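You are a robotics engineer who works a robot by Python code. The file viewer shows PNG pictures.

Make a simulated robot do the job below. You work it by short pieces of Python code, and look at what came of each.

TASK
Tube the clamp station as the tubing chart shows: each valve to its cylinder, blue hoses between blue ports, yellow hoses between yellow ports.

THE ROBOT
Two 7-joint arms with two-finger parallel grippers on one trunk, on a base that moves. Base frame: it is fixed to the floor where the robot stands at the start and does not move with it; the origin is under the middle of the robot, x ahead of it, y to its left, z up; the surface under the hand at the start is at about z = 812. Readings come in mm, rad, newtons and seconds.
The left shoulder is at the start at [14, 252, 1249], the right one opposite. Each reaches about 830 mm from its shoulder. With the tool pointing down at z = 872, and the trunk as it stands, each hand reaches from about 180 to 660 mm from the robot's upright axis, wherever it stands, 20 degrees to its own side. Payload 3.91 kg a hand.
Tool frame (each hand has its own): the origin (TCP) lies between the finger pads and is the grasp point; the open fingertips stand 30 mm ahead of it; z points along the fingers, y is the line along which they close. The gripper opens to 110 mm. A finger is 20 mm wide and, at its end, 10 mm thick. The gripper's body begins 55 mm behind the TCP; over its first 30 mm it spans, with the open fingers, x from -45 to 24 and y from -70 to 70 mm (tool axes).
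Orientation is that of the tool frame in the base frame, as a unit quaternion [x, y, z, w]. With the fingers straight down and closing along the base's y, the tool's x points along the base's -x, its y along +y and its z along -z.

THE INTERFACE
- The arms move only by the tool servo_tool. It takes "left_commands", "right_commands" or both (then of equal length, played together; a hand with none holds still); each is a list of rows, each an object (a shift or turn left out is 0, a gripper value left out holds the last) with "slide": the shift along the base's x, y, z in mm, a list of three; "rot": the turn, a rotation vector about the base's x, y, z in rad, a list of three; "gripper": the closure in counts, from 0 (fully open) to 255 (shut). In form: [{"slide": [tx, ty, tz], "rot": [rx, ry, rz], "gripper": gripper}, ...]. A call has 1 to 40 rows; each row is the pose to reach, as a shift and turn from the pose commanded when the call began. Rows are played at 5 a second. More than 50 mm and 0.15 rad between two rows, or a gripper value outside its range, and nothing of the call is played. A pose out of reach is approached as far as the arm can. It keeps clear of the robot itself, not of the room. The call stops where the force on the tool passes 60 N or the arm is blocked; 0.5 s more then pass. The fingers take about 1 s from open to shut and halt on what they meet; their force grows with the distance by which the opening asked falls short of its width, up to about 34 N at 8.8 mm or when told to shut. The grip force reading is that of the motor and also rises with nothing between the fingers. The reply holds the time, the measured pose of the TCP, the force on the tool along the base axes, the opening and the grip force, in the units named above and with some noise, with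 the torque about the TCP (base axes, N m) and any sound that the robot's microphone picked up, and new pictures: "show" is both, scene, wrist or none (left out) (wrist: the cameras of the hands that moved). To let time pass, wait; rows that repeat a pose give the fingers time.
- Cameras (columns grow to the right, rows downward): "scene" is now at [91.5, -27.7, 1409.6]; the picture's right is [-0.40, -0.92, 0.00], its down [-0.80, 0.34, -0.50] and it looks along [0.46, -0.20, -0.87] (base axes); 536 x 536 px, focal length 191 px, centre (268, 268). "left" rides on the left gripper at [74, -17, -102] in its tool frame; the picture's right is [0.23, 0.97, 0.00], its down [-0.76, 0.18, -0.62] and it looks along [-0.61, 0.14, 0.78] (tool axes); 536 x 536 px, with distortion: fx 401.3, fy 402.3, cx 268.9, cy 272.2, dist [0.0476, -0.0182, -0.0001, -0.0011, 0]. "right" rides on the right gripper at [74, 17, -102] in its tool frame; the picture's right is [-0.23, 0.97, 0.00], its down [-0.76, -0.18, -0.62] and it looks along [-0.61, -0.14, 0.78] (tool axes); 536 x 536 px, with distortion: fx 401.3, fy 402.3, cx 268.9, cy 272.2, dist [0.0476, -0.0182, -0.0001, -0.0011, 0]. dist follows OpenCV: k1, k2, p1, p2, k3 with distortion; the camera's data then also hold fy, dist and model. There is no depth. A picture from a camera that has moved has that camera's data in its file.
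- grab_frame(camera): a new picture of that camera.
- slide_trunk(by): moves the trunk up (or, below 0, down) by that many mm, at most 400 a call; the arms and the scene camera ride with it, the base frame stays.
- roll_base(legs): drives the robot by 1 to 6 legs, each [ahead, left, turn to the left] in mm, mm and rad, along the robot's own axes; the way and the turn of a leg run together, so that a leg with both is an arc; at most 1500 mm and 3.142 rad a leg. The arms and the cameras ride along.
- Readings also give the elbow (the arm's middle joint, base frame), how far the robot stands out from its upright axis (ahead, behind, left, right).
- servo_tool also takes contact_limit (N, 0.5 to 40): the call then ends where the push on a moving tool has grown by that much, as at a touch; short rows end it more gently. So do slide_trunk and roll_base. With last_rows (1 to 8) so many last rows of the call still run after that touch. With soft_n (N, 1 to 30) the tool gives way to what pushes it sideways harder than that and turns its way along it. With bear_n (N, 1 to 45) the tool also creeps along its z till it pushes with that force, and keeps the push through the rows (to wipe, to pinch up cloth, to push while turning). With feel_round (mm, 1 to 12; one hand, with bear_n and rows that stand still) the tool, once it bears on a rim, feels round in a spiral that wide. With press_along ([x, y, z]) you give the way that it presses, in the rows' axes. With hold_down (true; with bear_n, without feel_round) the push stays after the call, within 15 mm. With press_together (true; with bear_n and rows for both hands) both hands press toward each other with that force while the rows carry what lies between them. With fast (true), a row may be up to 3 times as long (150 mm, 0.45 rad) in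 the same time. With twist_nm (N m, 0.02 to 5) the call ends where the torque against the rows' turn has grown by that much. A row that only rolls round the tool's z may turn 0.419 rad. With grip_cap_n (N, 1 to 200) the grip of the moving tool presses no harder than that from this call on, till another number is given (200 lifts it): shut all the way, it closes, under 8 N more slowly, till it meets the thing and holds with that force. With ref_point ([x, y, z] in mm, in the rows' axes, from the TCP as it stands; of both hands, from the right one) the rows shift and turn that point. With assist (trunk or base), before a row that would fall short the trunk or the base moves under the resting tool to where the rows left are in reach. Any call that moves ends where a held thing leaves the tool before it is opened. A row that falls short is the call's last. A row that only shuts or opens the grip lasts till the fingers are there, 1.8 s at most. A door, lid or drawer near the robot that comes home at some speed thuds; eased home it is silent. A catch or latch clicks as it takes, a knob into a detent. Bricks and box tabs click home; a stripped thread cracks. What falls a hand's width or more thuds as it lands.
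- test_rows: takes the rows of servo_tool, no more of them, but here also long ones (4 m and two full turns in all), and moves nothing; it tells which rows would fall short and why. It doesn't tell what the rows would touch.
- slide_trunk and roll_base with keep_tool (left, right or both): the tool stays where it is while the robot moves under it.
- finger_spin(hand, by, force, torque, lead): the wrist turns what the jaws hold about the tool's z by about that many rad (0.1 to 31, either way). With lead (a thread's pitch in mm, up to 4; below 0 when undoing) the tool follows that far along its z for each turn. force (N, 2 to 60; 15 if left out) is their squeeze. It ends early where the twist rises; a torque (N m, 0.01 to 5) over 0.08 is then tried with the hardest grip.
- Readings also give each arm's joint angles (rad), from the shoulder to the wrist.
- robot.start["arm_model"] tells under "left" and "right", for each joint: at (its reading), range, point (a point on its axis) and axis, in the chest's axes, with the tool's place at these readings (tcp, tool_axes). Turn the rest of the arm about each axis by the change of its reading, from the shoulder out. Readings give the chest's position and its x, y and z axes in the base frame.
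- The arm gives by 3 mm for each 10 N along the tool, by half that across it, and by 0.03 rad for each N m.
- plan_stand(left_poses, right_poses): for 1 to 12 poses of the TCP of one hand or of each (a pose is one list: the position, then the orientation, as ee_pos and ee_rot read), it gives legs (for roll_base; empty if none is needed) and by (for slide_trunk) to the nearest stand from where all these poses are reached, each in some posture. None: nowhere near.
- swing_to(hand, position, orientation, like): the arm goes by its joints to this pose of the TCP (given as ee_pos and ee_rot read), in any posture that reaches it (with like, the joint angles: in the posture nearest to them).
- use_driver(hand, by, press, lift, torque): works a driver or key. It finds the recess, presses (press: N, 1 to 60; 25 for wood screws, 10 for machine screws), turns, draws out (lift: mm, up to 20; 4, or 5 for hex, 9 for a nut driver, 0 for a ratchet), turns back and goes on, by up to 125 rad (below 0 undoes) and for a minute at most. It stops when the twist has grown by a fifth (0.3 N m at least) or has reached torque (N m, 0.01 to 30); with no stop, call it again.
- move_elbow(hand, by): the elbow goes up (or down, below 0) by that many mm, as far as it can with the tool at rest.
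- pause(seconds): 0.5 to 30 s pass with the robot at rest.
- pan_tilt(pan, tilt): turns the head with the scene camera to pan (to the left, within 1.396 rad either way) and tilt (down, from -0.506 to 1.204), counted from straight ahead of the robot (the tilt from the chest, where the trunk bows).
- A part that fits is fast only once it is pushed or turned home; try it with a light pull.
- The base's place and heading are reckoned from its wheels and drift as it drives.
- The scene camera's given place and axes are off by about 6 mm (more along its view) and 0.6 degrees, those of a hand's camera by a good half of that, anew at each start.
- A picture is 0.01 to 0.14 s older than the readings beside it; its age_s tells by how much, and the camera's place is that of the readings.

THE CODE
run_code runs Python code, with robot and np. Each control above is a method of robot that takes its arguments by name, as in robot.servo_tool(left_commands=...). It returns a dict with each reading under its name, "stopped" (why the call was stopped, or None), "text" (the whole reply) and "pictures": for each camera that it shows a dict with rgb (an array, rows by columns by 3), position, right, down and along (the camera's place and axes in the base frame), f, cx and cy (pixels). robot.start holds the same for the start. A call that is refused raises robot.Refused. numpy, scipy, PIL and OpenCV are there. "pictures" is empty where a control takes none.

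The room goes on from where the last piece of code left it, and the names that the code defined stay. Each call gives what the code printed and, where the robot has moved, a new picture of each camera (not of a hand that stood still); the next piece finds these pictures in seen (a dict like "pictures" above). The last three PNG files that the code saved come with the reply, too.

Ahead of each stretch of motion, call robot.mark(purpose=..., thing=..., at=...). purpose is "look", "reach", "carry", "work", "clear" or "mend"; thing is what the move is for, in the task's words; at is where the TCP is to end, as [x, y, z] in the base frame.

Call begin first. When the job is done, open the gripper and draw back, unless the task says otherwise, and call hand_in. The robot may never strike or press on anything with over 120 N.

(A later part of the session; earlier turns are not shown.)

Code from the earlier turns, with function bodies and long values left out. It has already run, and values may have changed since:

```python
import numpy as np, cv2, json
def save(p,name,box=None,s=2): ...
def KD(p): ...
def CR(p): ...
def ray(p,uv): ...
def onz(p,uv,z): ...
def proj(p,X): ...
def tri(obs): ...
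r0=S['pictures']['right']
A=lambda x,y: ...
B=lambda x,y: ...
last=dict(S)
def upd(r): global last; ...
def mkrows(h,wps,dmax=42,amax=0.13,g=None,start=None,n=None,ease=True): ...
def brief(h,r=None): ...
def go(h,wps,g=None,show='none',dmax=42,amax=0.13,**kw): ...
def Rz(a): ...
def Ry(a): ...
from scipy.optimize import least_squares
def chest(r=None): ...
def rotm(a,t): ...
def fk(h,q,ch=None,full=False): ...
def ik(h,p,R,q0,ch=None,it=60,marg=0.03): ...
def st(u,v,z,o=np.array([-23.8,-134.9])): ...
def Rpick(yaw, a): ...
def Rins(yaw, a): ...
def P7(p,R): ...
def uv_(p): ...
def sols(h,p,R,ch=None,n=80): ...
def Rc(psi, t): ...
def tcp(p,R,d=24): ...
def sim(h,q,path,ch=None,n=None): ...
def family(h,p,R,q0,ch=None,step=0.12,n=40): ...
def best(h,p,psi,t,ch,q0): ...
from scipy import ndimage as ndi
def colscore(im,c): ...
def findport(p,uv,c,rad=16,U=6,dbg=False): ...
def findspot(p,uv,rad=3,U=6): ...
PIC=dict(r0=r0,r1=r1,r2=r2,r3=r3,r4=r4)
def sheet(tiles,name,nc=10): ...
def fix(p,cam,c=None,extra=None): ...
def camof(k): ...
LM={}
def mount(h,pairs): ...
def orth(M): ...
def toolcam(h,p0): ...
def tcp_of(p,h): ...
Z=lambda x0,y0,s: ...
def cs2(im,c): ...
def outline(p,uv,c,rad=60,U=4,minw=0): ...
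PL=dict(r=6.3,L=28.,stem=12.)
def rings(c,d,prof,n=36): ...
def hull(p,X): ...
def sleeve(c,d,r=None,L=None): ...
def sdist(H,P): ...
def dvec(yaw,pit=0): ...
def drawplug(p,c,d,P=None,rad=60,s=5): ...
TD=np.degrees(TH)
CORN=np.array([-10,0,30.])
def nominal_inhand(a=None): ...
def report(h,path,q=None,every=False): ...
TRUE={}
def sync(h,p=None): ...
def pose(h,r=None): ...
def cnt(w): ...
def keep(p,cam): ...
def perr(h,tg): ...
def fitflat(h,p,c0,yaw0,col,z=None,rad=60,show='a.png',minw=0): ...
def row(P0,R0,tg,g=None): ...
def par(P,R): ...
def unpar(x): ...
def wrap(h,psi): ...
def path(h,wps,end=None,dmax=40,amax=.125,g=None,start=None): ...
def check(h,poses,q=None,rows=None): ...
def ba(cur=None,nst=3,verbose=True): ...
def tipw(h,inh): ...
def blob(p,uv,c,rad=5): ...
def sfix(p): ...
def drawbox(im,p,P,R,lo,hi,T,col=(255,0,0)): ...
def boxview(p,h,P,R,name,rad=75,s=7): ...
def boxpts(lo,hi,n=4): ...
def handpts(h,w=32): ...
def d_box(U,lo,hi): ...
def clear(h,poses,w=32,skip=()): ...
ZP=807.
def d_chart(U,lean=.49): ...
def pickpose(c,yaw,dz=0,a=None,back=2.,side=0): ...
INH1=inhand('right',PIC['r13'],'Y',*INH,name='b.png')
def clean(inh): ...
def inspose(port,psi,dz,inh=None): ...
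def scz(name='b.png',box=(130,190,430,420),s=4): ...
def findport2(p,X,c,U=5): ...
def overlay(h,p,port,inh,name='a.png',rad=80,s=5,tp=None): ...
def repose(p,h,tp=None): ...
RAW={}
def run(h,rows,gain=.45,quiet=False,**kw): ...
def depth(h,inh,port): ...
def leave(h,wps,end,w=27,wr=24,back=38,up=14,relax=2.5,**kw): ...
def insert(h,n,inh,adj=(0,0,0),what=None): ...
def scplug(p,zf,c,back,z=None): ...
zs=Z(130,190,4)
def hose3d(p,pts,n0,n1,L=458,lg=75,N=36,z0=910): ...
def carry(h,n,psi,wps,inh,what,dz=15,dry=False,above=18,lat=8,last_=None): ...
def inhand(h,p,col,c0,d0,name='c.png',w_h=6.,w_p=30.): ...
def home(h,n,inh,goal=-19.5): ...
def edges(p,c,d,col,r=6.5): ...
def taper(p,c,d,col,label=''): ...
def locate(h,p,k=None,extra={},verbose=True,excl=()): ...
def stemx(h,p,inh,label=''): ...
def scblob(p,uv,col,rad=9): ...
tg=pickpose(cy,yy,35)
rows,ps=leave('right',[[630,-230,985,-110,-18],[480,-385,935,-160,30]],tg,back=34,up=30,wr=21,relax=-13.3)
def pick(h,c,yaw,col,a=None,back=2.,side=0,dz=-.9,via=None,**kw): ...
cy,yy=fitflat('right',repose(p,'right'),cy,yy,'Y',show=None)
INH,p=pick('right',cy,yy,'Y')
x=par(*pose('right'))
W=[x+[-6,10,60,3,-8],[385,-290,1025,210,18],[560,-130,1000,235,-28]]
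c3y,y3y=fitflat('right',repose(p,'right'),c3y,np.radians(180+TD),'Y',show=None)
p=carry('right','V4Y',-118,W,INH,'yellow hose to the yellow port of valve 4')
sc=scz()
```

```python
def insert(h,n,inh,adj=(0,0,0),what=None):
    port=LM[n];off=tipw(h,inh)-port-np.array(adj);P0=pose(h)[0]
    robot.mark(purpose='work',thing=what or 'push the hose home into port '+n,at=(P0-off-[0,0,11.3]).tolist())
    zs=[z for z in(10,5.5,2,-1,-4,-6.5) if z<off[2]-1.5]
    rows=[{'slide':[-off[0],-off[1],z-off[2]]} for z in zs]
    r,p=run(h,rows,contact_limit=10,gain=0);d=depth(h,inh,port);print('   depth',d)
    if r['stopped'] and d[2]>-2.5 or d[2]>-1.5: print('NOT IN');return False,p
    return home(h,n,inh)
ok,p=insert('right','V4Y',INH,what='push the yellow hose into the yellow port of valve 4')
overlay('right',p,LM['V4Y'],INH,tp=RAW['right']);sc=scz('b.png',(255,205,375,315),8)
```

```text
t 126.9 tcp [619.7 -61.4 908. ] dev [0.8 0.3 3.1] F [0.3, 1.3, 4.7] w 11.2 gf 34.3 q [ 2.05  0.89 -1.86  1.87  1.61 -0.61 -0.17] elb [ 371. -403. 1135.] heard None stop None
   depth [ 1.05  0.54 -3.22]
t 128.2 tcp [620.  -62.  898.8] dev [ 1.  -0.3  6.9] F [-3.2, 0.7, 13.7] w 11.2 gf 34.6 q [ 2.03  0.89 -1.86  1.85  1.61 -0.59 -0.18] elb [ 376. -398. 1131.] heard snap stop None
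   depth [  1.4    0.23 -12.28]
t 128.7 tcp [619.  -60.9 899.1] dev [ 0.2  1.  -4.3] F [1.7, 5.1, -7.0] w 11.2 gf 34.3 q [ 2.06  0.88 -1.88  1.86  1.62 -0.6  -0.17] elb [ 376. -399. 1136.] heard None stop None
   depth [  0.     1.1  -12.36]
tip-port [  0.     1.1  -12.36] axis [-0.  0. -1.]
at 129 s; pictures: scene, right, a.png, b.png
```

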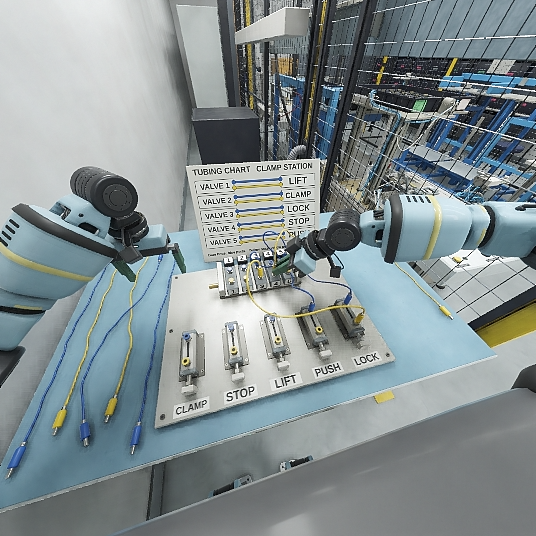

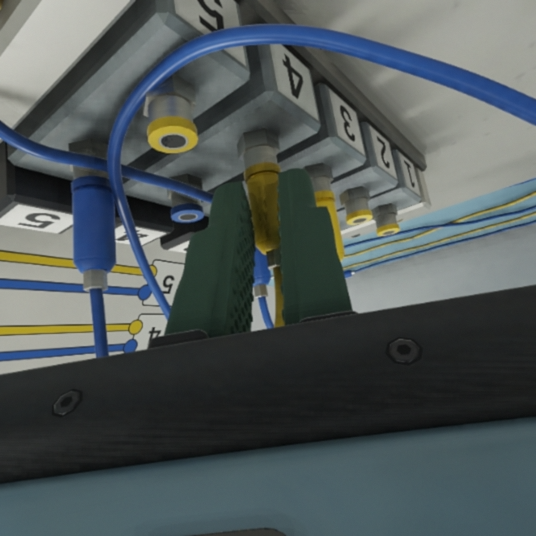

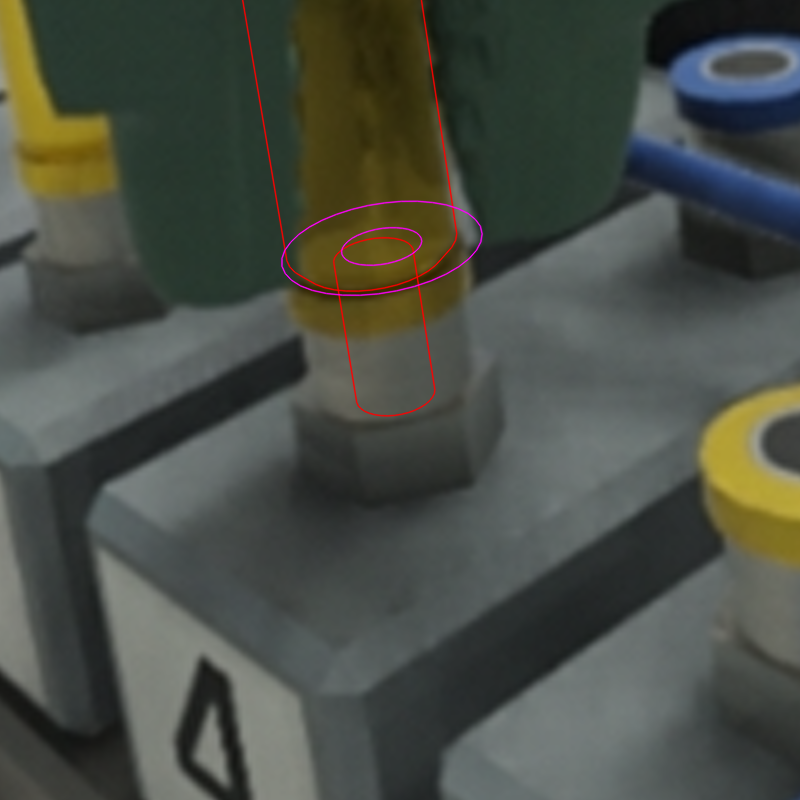

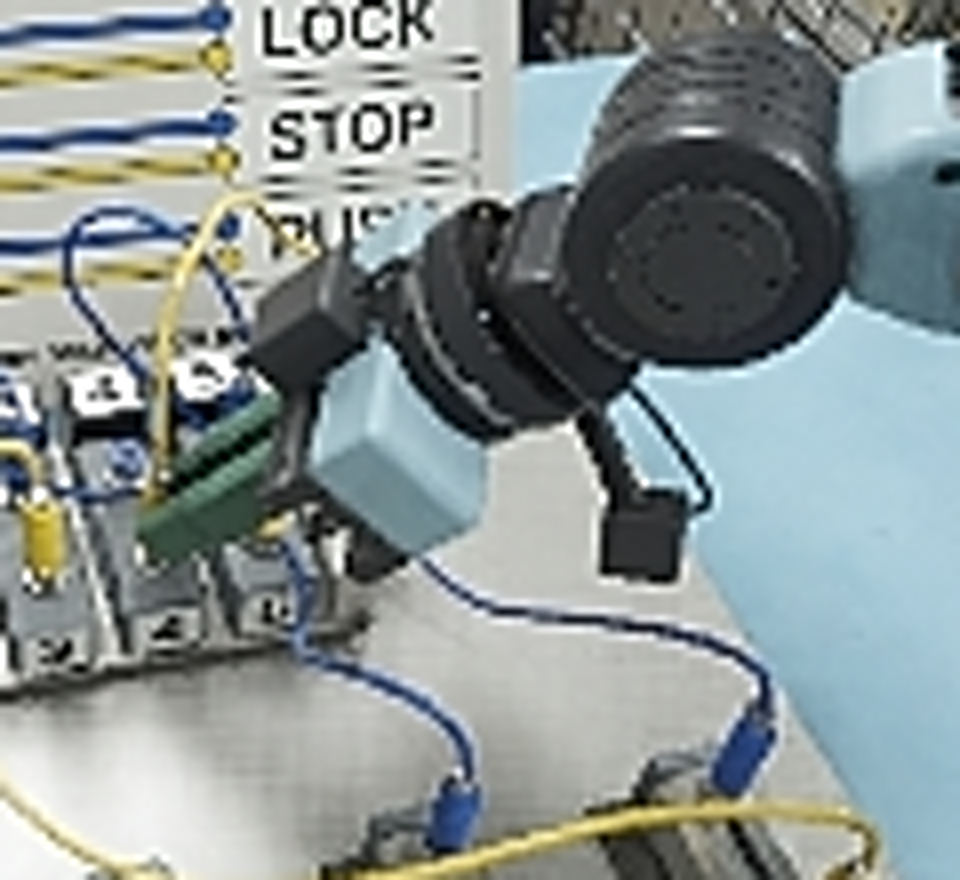

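```python
scp=seen['scene']
cf=onz(sfix(scp),zs(875,217),ZP);yf=np.radians(-68+TD);print(uv_(cf));clear('right',[pickpose(cf,yf)],27)
tg=pickpose(cf,yf,55)
rows,ps=leave('right',[[570,-190,965,-105,-22],[680,-325,935,-78,30]],tg,back=50,up=28,wr=22,relax=3.5)
check('right',ps,rows=rows);clear('right',ps,24,skip=('V4Y',))
robot.mark(purpose='reach',thing='far plug of the second yellow hose',at=pickpose(cf,yf)[0].tolist())
r,p=run('right',rows);perr('right',tg);sc=scz()
```

```text
[ 746.57 -375.55  807.  ]
clear {'body-chart': 19, 'motor-plate': 22, 'motor-table': 27, 'motor-chart': 40, 'body-plate': 42, 'body-table': 44}
check n 18 q [ 2.13  0.59 -2.22  1.19  1.   -1.32 -1.1 ] elb widest [ 296. -455. 1170.] minz 1139 marg j3 0.34 err 0.0 wrist umax 685 dq 0.18 every row is in reach
clear {'fing-V5Y': 13, 'fing-V5B': 21, 'fing-valves': 23, 'cam-LOCKB': 31, 'fing-V4B': 35, 'fing-silenc': 36}
t 133.3 tcp [ 739.7 -360.9  882.7] dev [-0.4 -2.5  0.1] F [-0.3, 0.6, 0.1] w 27.4 gf 0.0 q [ 2.11  0.61 -2.15  1.19  0.95 -1.35 -1.13] elb [ 428. -334. 1139.] heard None stop None
   pose err [-0.17 -1.13  0.04] [-0.23 -1.52  1.59] mrad
at 133 s; pictures: scene, right, b.png
```

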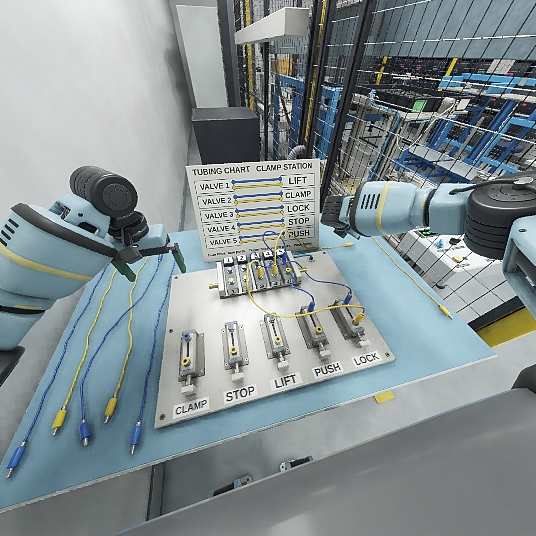

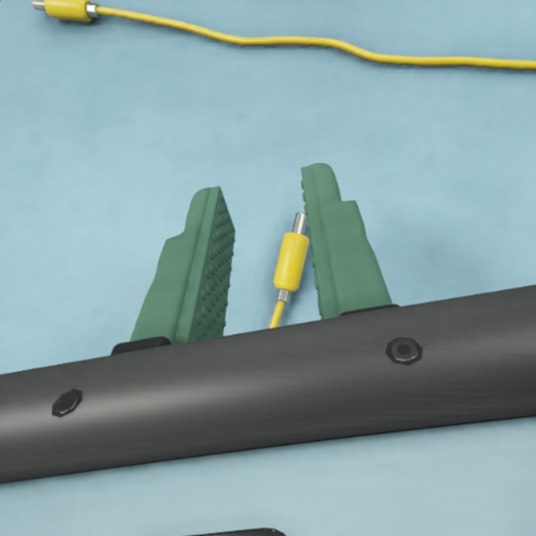

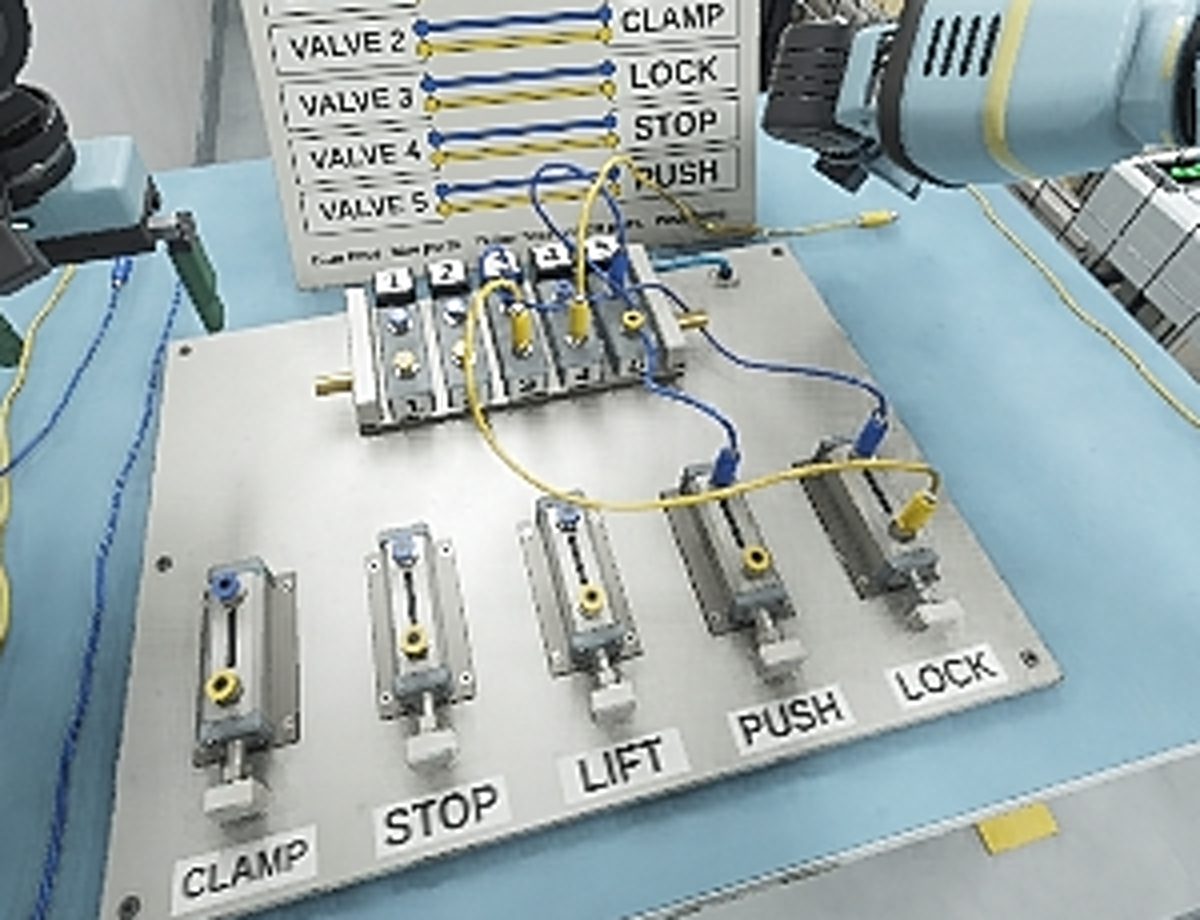

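```python
cf,yf=fitflat('right',repose(p,'right'),cf,np.radians(-88+TD),'Y')
for a in(50,45):
  for dy in (0,6,12): print(a,dy,end=' ');clear('right',[pickpose(cf,yf+np.radians(dy),a=a)],27)
```

```text
plug [ 744.01 -370.47  807.  ] yaw -90.1 res 0.09 n 179
50 0 clear {'body-chart': 1, 'motor-chart': 10, 'wrist-chart': 14, 'motor-plate': 19, 'motor-table': 27, 'body-plate': 41}
50 6 clear {'body-chart': -1, 'motor-chart': 17, 'motor-plate': 20, 'wrist-chart': 25, 'motor-table': 27, 'body-plate': 42}
50 12 clear {'body-chart': 6, 'motor-plate': 20, 'motor-chart': 26, 'motor-table': 27, 'wrist-chart': 36, 'body-plate': 42}
45 0 clear {'body-chart': 8, 'motor-chart': 15, 'wrist-chart': 19, 'motor-plate': 27, 'motor-table': 35, 'body-plate': 49}
45 6 clear {'body-chart': 4, 'motor-chart': 22, 'motor-plate': 28, 'wrist-chart': 29, 'motor-table': 35, 'body-plate': 49}
45 12 clear {'body-chart': 12, 'motor-plate': 27, 'motor-chart': 30, 'motor-table': 35, 'wrist-chart': 39, 'body-plate': 50}
at 133 s; pictures: a.png
```

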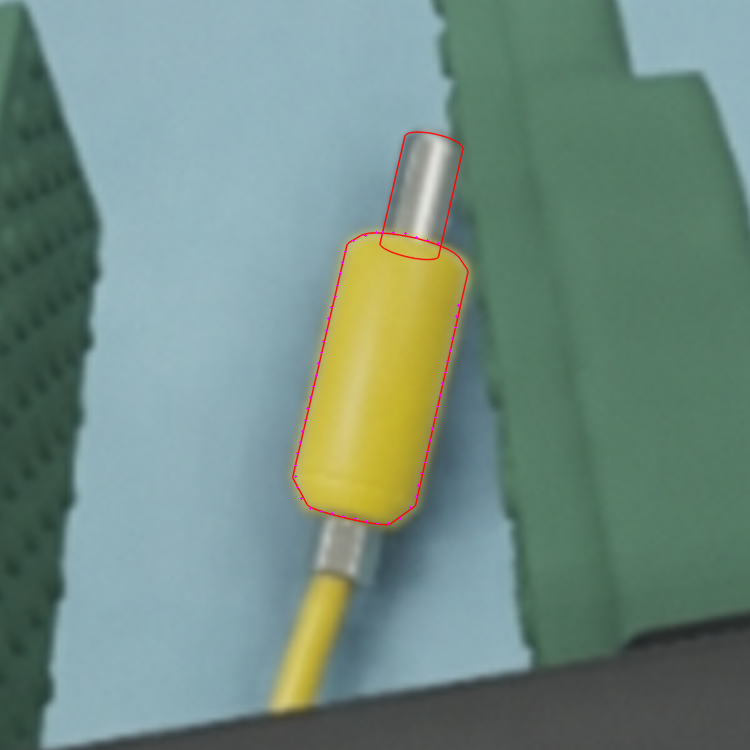

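```python
hy=yf+np.radians(14)
tg=pickpose(cf,hy,-.9,a=48,side=-6);x=par(*tg)
rows,ps=path('right',[x+[-2,0,12,0,0]],end=tg,dmax=18,amax=.07,g=cnt(38));clear('right',ps,38)
rows.append(dict(rows[-1],gripper=255))
r,p=run('right',rows)
P,R=pose('right');d0=R.inv().apply(dvec(hy));n0=np.cross([0,1,0],d0);print((P+R.apply(CORN))[2],(RAW['right'][0]+RAW['right'][1].apply(CORN))[2])
INH=clean(inhand('right',p,'Y',CORN+d0*2+n0*6.4,d0))
x=par(*pose('right'))
W=[x+[-25,4,45,0,0],[620,-250,985,-85,15],[470,-20,1010,-95,-30]]
carry('right','STOPY',-100,W,INH,'',dry=True)
```

```text
clear {'body-chart': 14, 'motor-plate': 21, 'motor-table': 29, 'motor-chart': 35, 'body-plate': 44, 'wrist-chart': 46}
t 135.3 tcp [ 734.4 -354.7  827.4] dev [0.5 0.1 0.1] F [-0.1, -0.4, 0.3] w 11.4 gf 33.8 q [ 1.96  0.52 -2.11  0.99  1.   -1.36 -1.07] elb [ 444. -305. 1099.] heard None stop None
799.8560440076805 799.9242668362964
inhand [-0.45  0.   31.06] [0.67 0.   0.74] dx 5.2 res 0.64 n 78
check n 20 q [ 1.96  0.7  -1.75  2.35  1.1  -0.75  0.4 ] elb widest [ 340. -425. 1184.] minz 1111 marg j4 0.12 err 0.1 wrist umax 690 dq 0.22 every row is in reach
clear {'fing-cyl3': 22, 'fing-STOPB': 31, 'body-chart': 53, 'cam-LIFTY': 59, 'fing-plate': 60, 'cam-PUSHY': 61}
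at 135 s; pictures: scene, right, c.png
```

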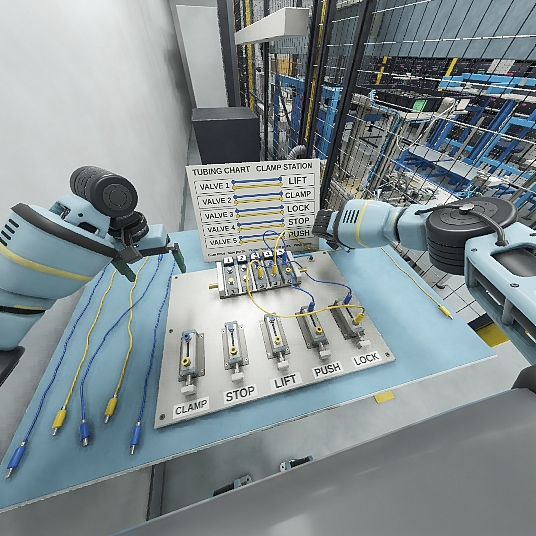

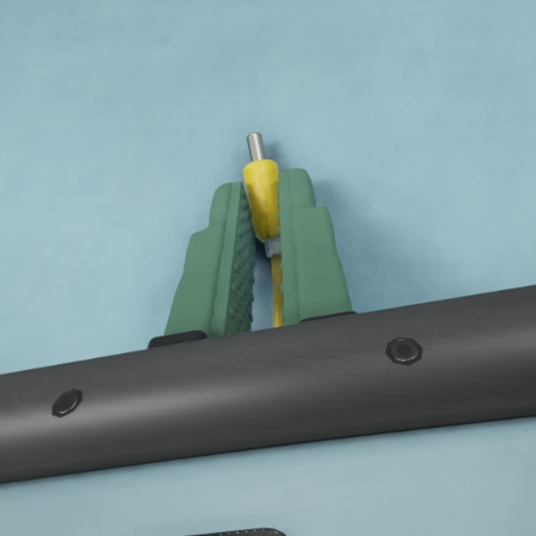

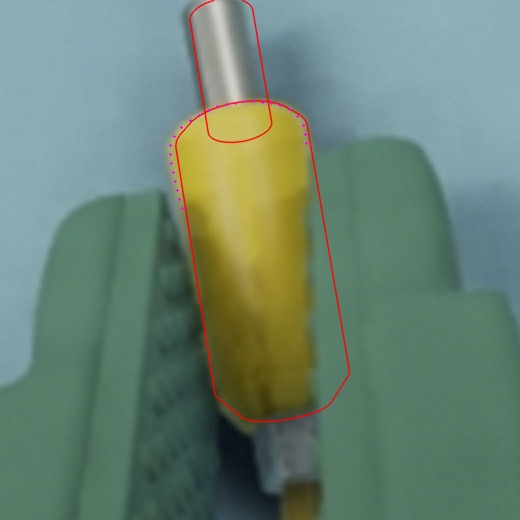

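```python
pg=p
def latprof(h,p,inh,ss,half,col=None):
    pf=fix(toolcam(h,p),h);c,d=inh;n=np.array([0,1.,0]);im=p['rgb'].astype(np.float32);t=np.arange(-half-2,half+2.01,.04);out=[]
    for s in ss:
        U=proj(pf,c+s*d+np.outer(t,n));pr=np.stack([ndi.map_coordinates(im[...,k],[U[:,1],U[:,0]],order=3) for k in range(3)],1)
        out.append(pr)
    pr=np.mean(out,0);g=np.abs(np.gradient(cs2(pr[None],col)[0])) if col else np.linalg.norm(np.gradient(pr,axis=0),axis=1)
    e=[]
    for m in(t<-half+1.2,t>half-1.2):
        w=np.clip(g[m]-.5*g[m].max(),0,None);e.append((w@t[m])/w.sum())
    return 'mid %.2f half %.2f'%((e[0]+e[1])/2,(e[1]-e[0])/2)
for lab,q,inh in [('first',PIC['r13'],clean(INH1)),('now',pg,INH)]:
    print(lab,'stem',latprof('right',q,inh,np.arange(17.5,23,.5),3),'sleeve',latprof('right',q,inh,np.arange(10.5,12.6,.5),6.5,'Y'))
t=[cv2.resize(np.ascontiguousarray(q['rgb'][120:280,215:315]),None,fx=6,fy=6,interpolation=cv2.INTER_CUBIC) for q in(PIC['r13'],pg)];sheet(t,'a.png',2)
```

```text
first stem mid 0.53 half 2.47 sleeve mid -0.37 half 5.95
now stem mid -0.38 half 2.69 sleeve mid -0.47 half 6.42
at 135 s; pictures: a.png
```

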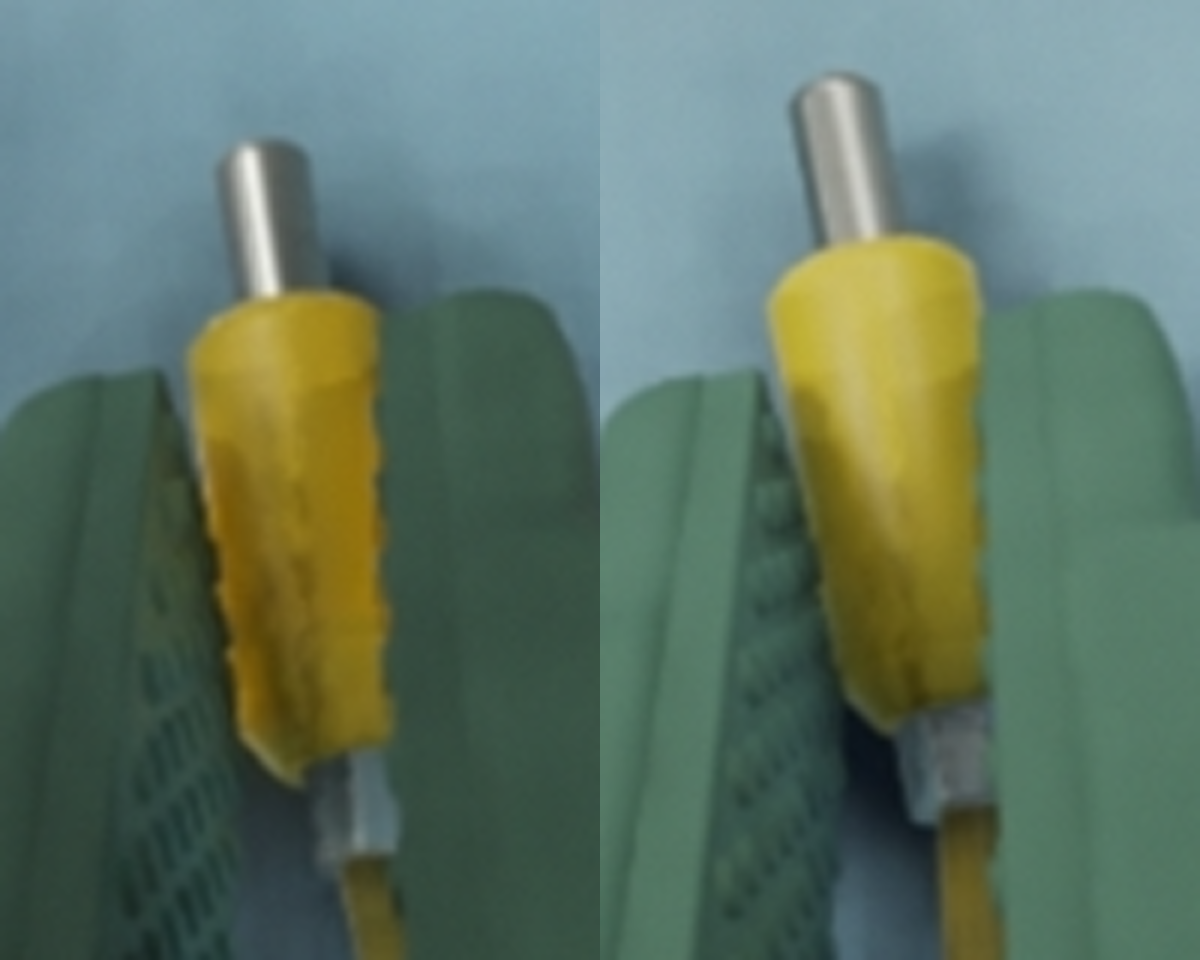

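```python
def marks(h,c,d,off):
    pf=fix(toolcam(h,r0),h);n=np.cross([0,1,0],d);n/=np.linalg.norm(n);L=PL['L']/2
    return proj(pf,np.array([c+(s+o)*d+u*n for (s,u),o in zip([(L+PL['stem'],2.3),(L-.3,6.2),(-L,3.7),(-L-5.5,3.7)],off)]))
zz=Z(215,120,6)
m1=np.array([zz(262,140),zz(290,293),zz(348,753),zz(366,858)]);m2=np.array([zz(235,72),zz(270,238),zz(345,706),zz(364,810)])
c1_,d1_=clean(INH1);ax=m1[0]-m1[3];ax/=np.linalg.norm(ax)
off=least_squares(lambda o:(marks('right',c1_,d1_,o)-m1)@ax,np.zeros(4)).x;print(off)
c0,d0=INH;n0=np.cross([0,1,0],d0)
for th in (0,3,6,9,12):
    t=np.radians(th);d=d0*np.cos(t)+n0*np.sin(t);o=[]
    for dh in (-1,0,1.5):
        f=least_squares(lambda s:(marks('right',c0+s[0]*d0+n0*(11.3*np.sin(t)+dh),d,off)-m2)@ax,[0.1]);o.append((round(f.x[0],1),f.fun.round(1).tolist()))
    print(th,o)
```

```text
[ 0.4  -0.32 -1.31 -2.18]
0 [(np.float64(0.4), [-2.4, -0.6, 1.3, 1.4]), (np.float64(0.0), [-1.9, -0.3, 1.0, 1.0]), (np.float64(-0.5), [-1.2, 0.1, 0.6, 0.3])]
3 [(np.float64(0.3), [-0.4, -0.2, 0.4, 0.3]), (np.float64(-0.1), [0.0, 0.1, 0.1, -0.2]), (np.float64(-0.6), [0.8, 0.5, -0.4, -0.8])]
6 [(np.float64(0.1), [1.3, -0.0, -0.5, -0.7]), (np.float64(-0.2), [1.8, 0.3, -0.8, -1.2]), (np.float64(-0.8), [2.6, 0.7, -1.3, -1.8])]
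9 [(np.float64(-0.0), [3.0, 0.1, -1.3, -1.6]), (np.float64(-0.4), [3.5, 0.3, -1.6, -2.0]), (np.float64(-0.9), [4.2, 0.8, -2.1, -2.7])]
12 [(np.float64(-0.1), [4.4, -0.0, -2.0, -2.2]), (np.float64(-0.5), [4.9, 0.3, -2.3, -2.7]), (np.float64(-1.1), [5.7, 0.7, -2.8, -3.4])]
at 135 s; pictures: none, as the robot has not moved
```

```python
t=np.radians(3);d=d0*np.cos(t)+n0*np.sin(t);INH=(c0+n0*.6-.1*d0,d+[0,-.012,0])
W=[x+[-25,4,45,0,0],[620,-250,985,-85,15],[470,-10,1000,-95,-30]]
p=carry('right','STOPY',-97,W,INH,'yellow hose from valve 4 to the yellow port of STOP',last_=[(-4,-4,35)]);sc=scz()
```

```text
check n 20 q [ 1.92  0.73 -1.74  2.33  1.15 -0.69  0.27] elb widest [ 347. -420. 1183.] minz 1103 marg j4 0.13 err 0.1 wrist umax 690 dq 0.21 every row is in reach
clear {'fing-cyl3': 21, 'fing-STOPB': 31, 'cam-PUSHY': 53, 'body-chart': 53, 'cam-LIFTY': 54, 'cam-cyl2': 56}
t 139.8 tcp [436.9  79.8 926.2] dev [0.4 1.3 0.7] F [0.9, 0.4, 0.2] w 11.4 gf 34.0 q [ 1.93  0.72 -1.75  2.33  1.15 -0.68  0.28] elb [ 408. -359. 1106.] heard None stop None
seen {'STOPY': 0.0} shift [-0.35  0.26  0.18]
tip-port [-0.24  0.84 15.51] axis [ 0.01 -0.   -1.  ]
at 140 s; pictures: scene, right, a.png, b.png
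```

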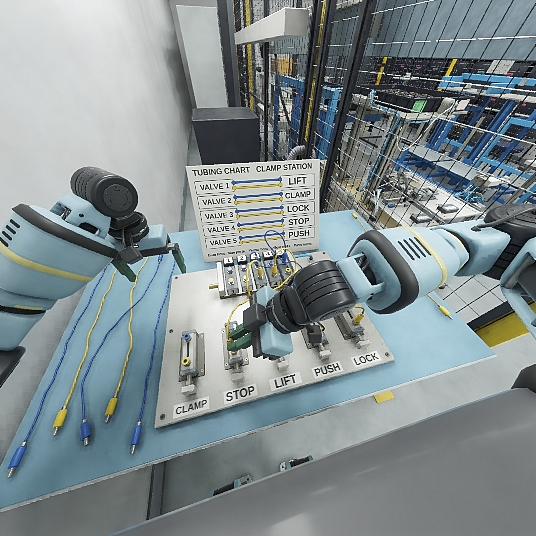

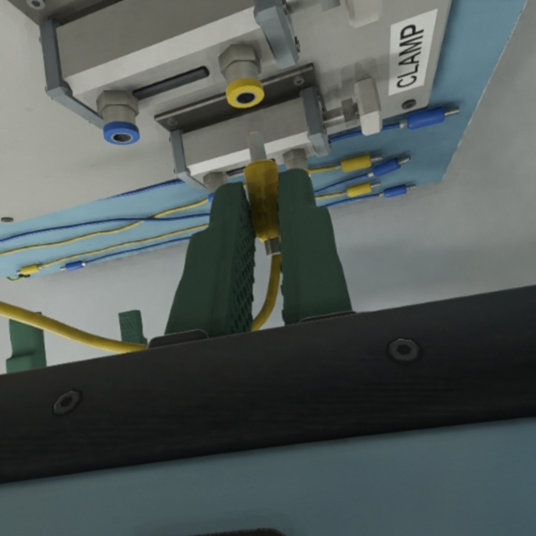

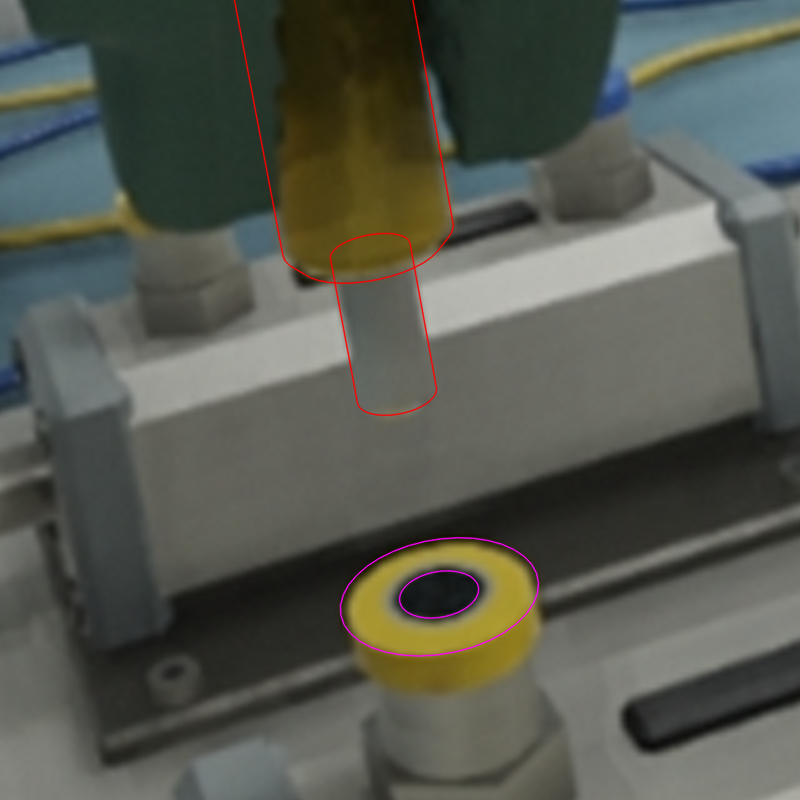

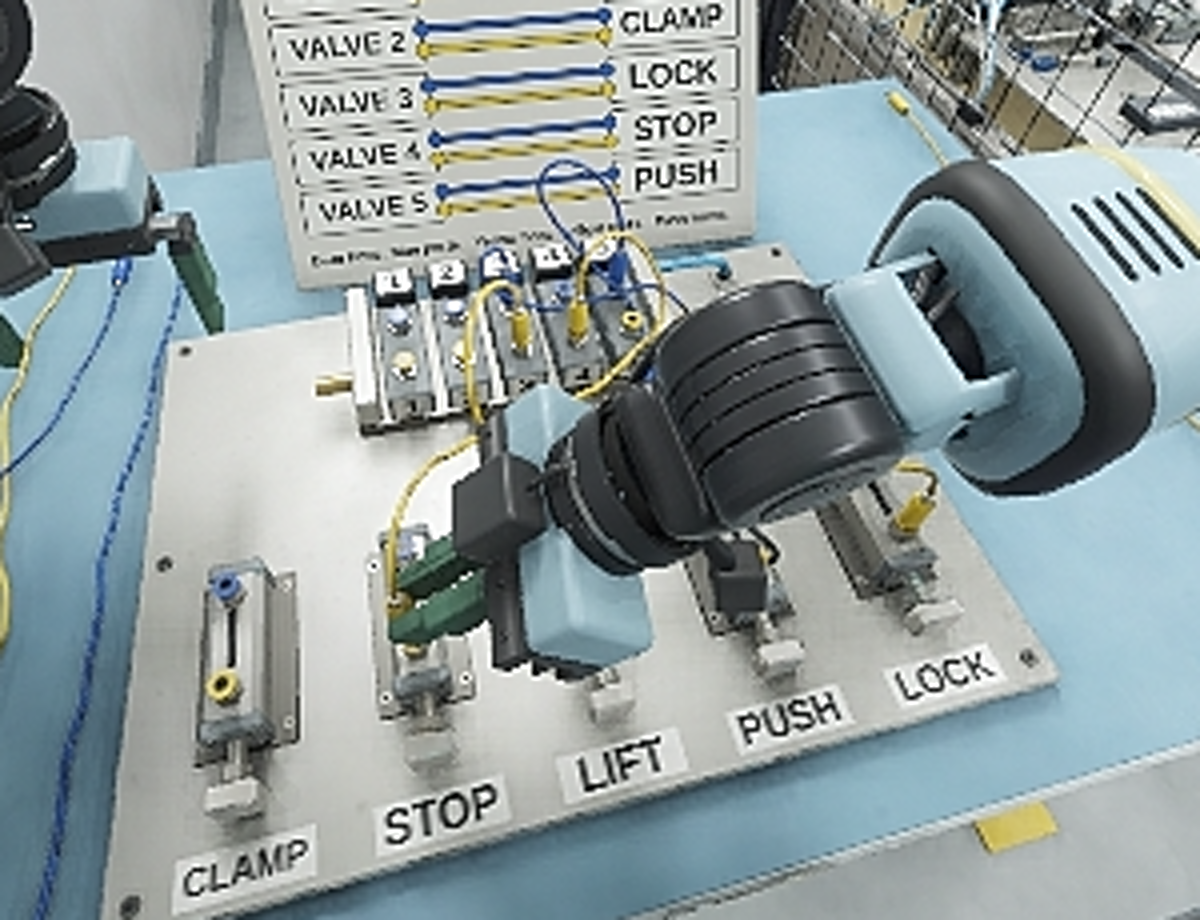

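```python
u=findport(p,(121,137),'B',rad=24);print(u,proj(fix(repose(p,'right'),'right'),LM['STOPB']))
if u is None:
    g=p['rgb'][131:145,109:134].astype(float);w=np.clip(70-g[...,2],0,None);cy_,cx_=ndi.center_of_mass(w);u=np.array([109+cx_,131+cy_]);print(u)
TRUE['right'],D=locate('right',repose(p,'right'),extra={'STOPB':u});print(tipw('right',INH)-LM['STOPY'])
ok,p=insert('right','STOPY',INH,what='push the yellow hose into the yellow port of STOP')
overlay('right',p,LM['STOPY'],INH,tp=RAW['right'])
```

```text
[121.66 135.64] [121.56 135.4 ]
seen {'STOPY': 0.1, 'STOPB': 0.1} shift [ 0.01 -0.03 -0.02]
[-0.25  0.81 15.49]
t 141.7 tcp [437.2  77.4 905.8] dev [ 0.1 -1.1  1.8] F [0.8, 0.6, 2.7] w 11.4 gf 34.0 q [ 1.87  0.73 -1.76  2.31  1.09 -0.65  0.26] elb [ 401. -361. 1089.] heard None stop None
   depth [ 0.47 -0.58 -4.43]
t 142.8 tcp [437.2  77.  897.8] dev [ 0.1 -1.5  6.9] F [-0.2, -1.7, 17.5] w 11.4 gf 33.5 q [ 1.85  0.73 -1.77  2.3   1.06 -0.64  0.26] elb [ 402. -362. 1082.] heard snap stop None
   depth [  0.67  -0.67 -12.16]
t 143.3 tcp [438.8  79.2 898.3] dev [ 2.   0.4 -4.2] F [0.3, 1.8, -6.3] w 11.4 gf 34.4 q [ 1.86  0.73 -1.77  2.3   1.08 -0.66  0.26] elb [ 404. -362. 1085.] heard None stop None
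   depth [  2.02   0.44 -12.13]
tip-port [  2.02   0.44 -12.13] axis [ 0.01 -0.   -1.  ]
at 143 s; pictures: scene, right, a.png
```

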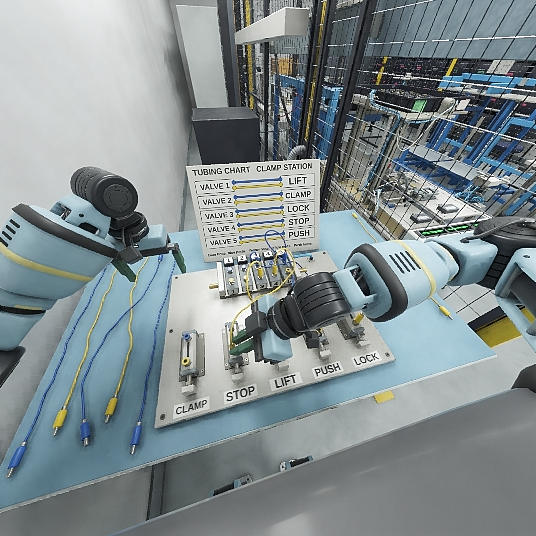

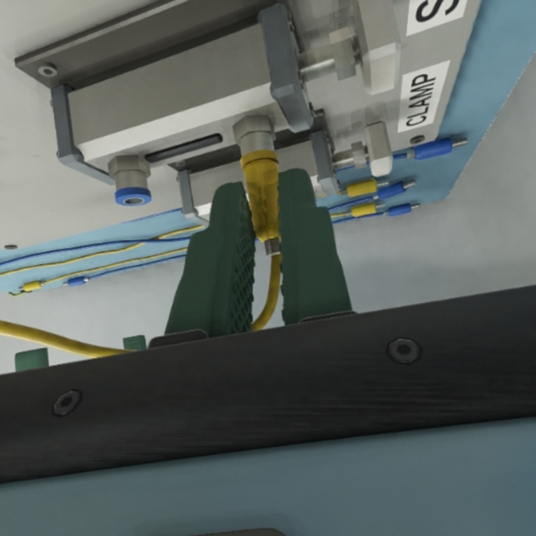

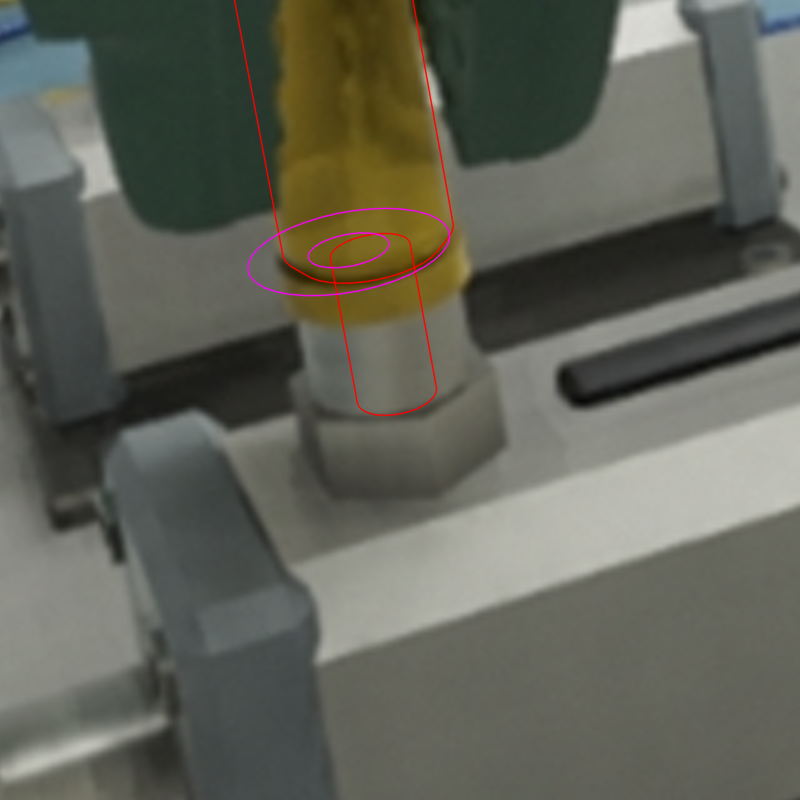

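```python
tg=pickpose(c3y,y3y,32)
rows,ps=leave('right',[[445,-90,1000,-105,-25],[460,-340,975,-150,15]],tg,back=36,up=34,wr=23,relax=3.5)
q=check('right',ps,rows=rows);clear('right',ps,24,skip=('STOPY',))
check('right',[pickpose(c3y,y3y)],q);clear('right',[pickpose(c3y,y3y)],27)
qq=np.array(last['right_joint angles']);E=[]
for w in ps: qq=ik('right',*w,qq,marg=0)[0];E.append(uv_(fk('right',qq,full=True)[2][3]).round(0).tolist())
print(E[6::2])
```

```text
check n 22 q [ 2.01  1.1  -2.1   1.08  1.79 -1.95 -0.07] elb widest [ 239. -478. 1171.] minz 1098 marg j6 0.04 err 0.1 wrist umax 588 dq 0.20 every row is in reach
clear {'fing-cyl3': 36, 'fing-STOPB': 38, 'wrist-side': 39, 'body-side': 40, 'cam-PUSHY': 55, 'motor-table': 59}
check n 1 q [ 1.93  1.05 -2.11  1.    1.81 -1.89 -0.1 ] elb widest [ 327. -436. 1103.] minz 1103 marg j6 0.12 err 0.0 wrist umax 588 dq 0.00 
clear {'motor-table': 27, 'wrist-side': 39, 'body-side': 40, 'body-table': 44, 'wrist-table': 67, 'fing-side': 69}
[[270.0, -466.0, 1180.0], [249.0, -475.0, 1177.0], [240.0, -478.0, 1174.0], [239.0, -478.0, 1171.0], [245.0, -477.0, 1170.0], [254.0, -474.0, 1164.0], [273.0, -468.0, 1152.0], [308.0, -450.0, 1126.0]]
at 143 s; pictures: scene
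```

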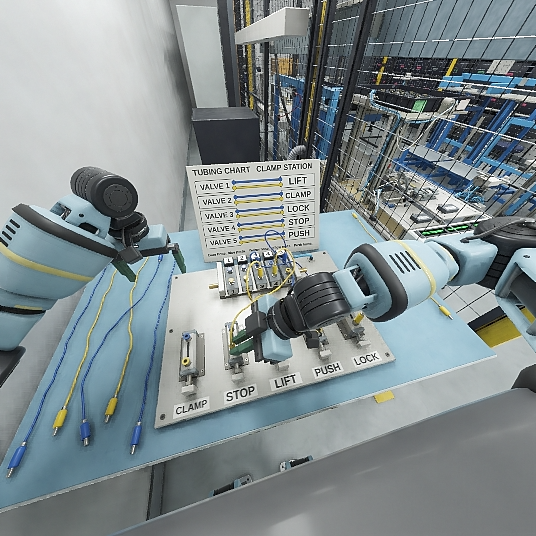

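```python
robot.mark(purpose='reach',thing='near plug of the third yellow hose',at=pickpose(c3y,y3y)[0].tolist())
r,p=run('right',rows);perr('right',tg)
cy,yy=fitflat('right',repose(p,'right'),c3y,y3y,'Y');sc=scz()
```

```text
t 148.6 tcp [ 442.5 -496.5  859.7] dev [-0.2 -1.5  0.1] F [0.4, -0.1, -0.1] w 27.1 gf 0.0 q [ 1.96  1.09 -2.05  1.05  1.76 -1.96 -0.08] elb [ 315. -444. 1119.] heard None stop None
   pose err [-0.09 -0.69  0.05] [-0.76 -1.76  0.85] mrad
plug [ 423.64 -495.14  806.99] yaw 179.3 res 0.17 n 217
at 149 s; pictures: scene, right, a.png, b.png
```

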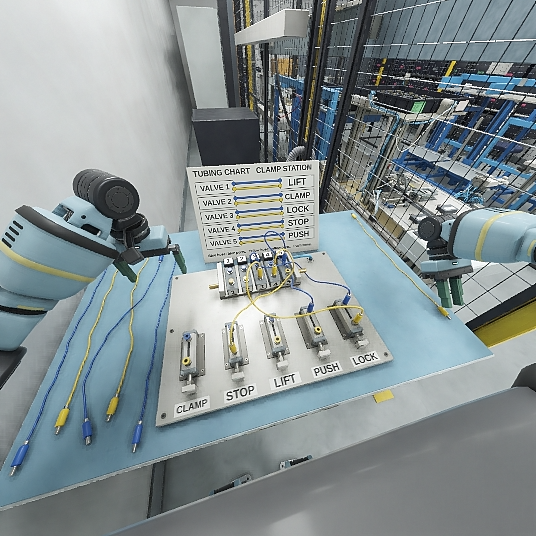

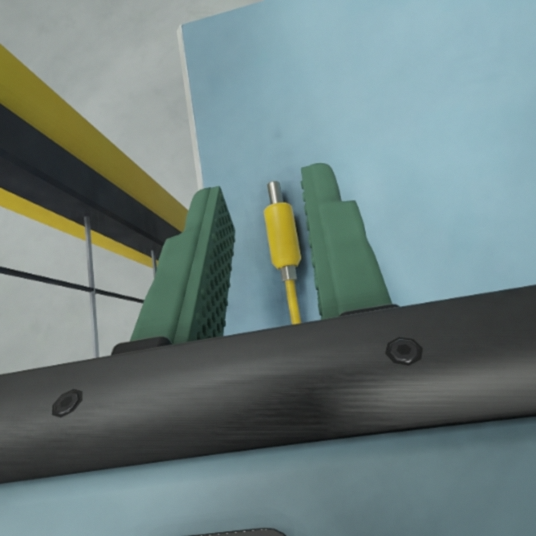

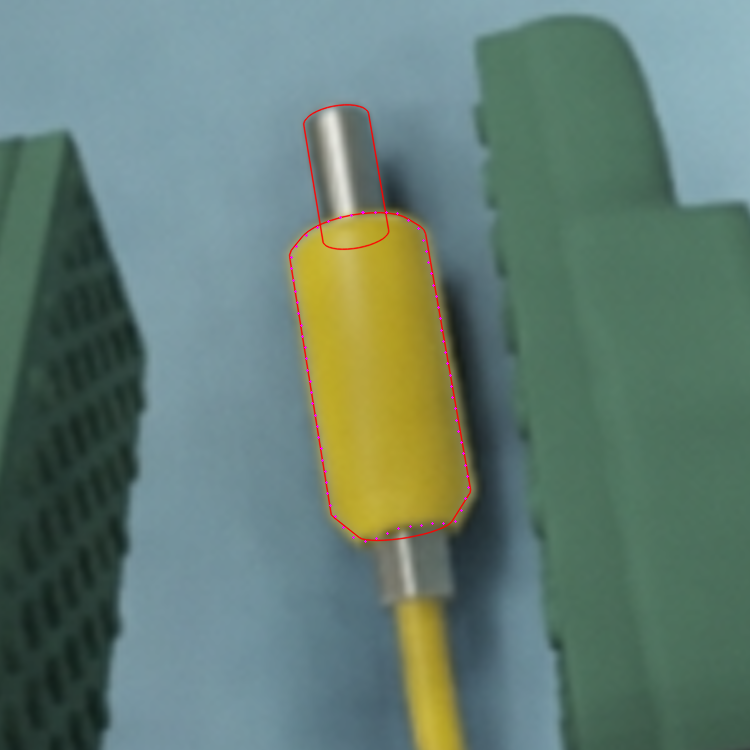

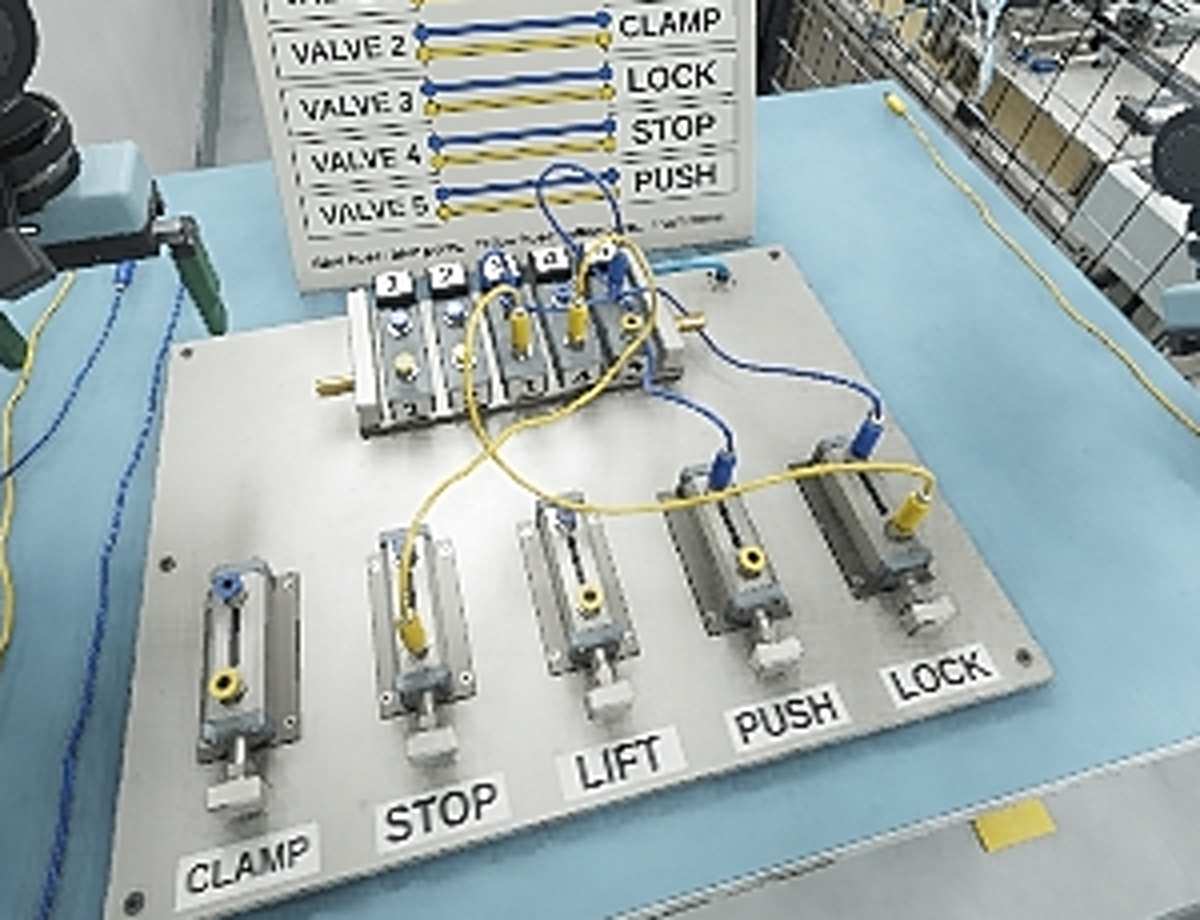

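```python
INH,p=pick('right',cy,yy,'Y')
x=par(*pose('right'))
W=[x+[-4,16,50,3,-8],[440,-400,955,205,18],[510,-210,1010,245,-25],[455,-105,990,258,-38]]
carry('right','PUSHY',-102,W,INH,'',last_=[(-4,0,30)],dry=True)
```

```text
t 150.0 tcp [ 443.2 -495.5  827.8] dev [ 1.  -0.3  1.1] F [1.8, 0.1, 5.0] w 11.2 gf 34.1 q [ 1.87  1.04 -2.04  0.98  1.77 -1.9  -0.1 ] elb [ 327. -432. 1098.] heard None stop None
   corner z 799.8 read 800.9 height 6.5
inhand [-2.91  0.   28.34] [0.64 0.   0.77] dx 1.3 res 0.13 n 57
check n 21 q [ 2.06  1.38 -1.88  2.4   1.68 -0.73 -0.49] elb widest [ 204. -488. 1159.] minz 1115 marg j6 0.06 err 0.0 wrist umax 578 dq 0.23 every row is in reach
clear {'fing-cyl1': 18, 'fing-PUSHB': 24, 'body-LOCKB': 26, 'body-LOCKY': 28, 'cam-LOCKY': 35, 'fing-LOCKY': 41}
at 150 s; pictures: scene, right, c.png
```

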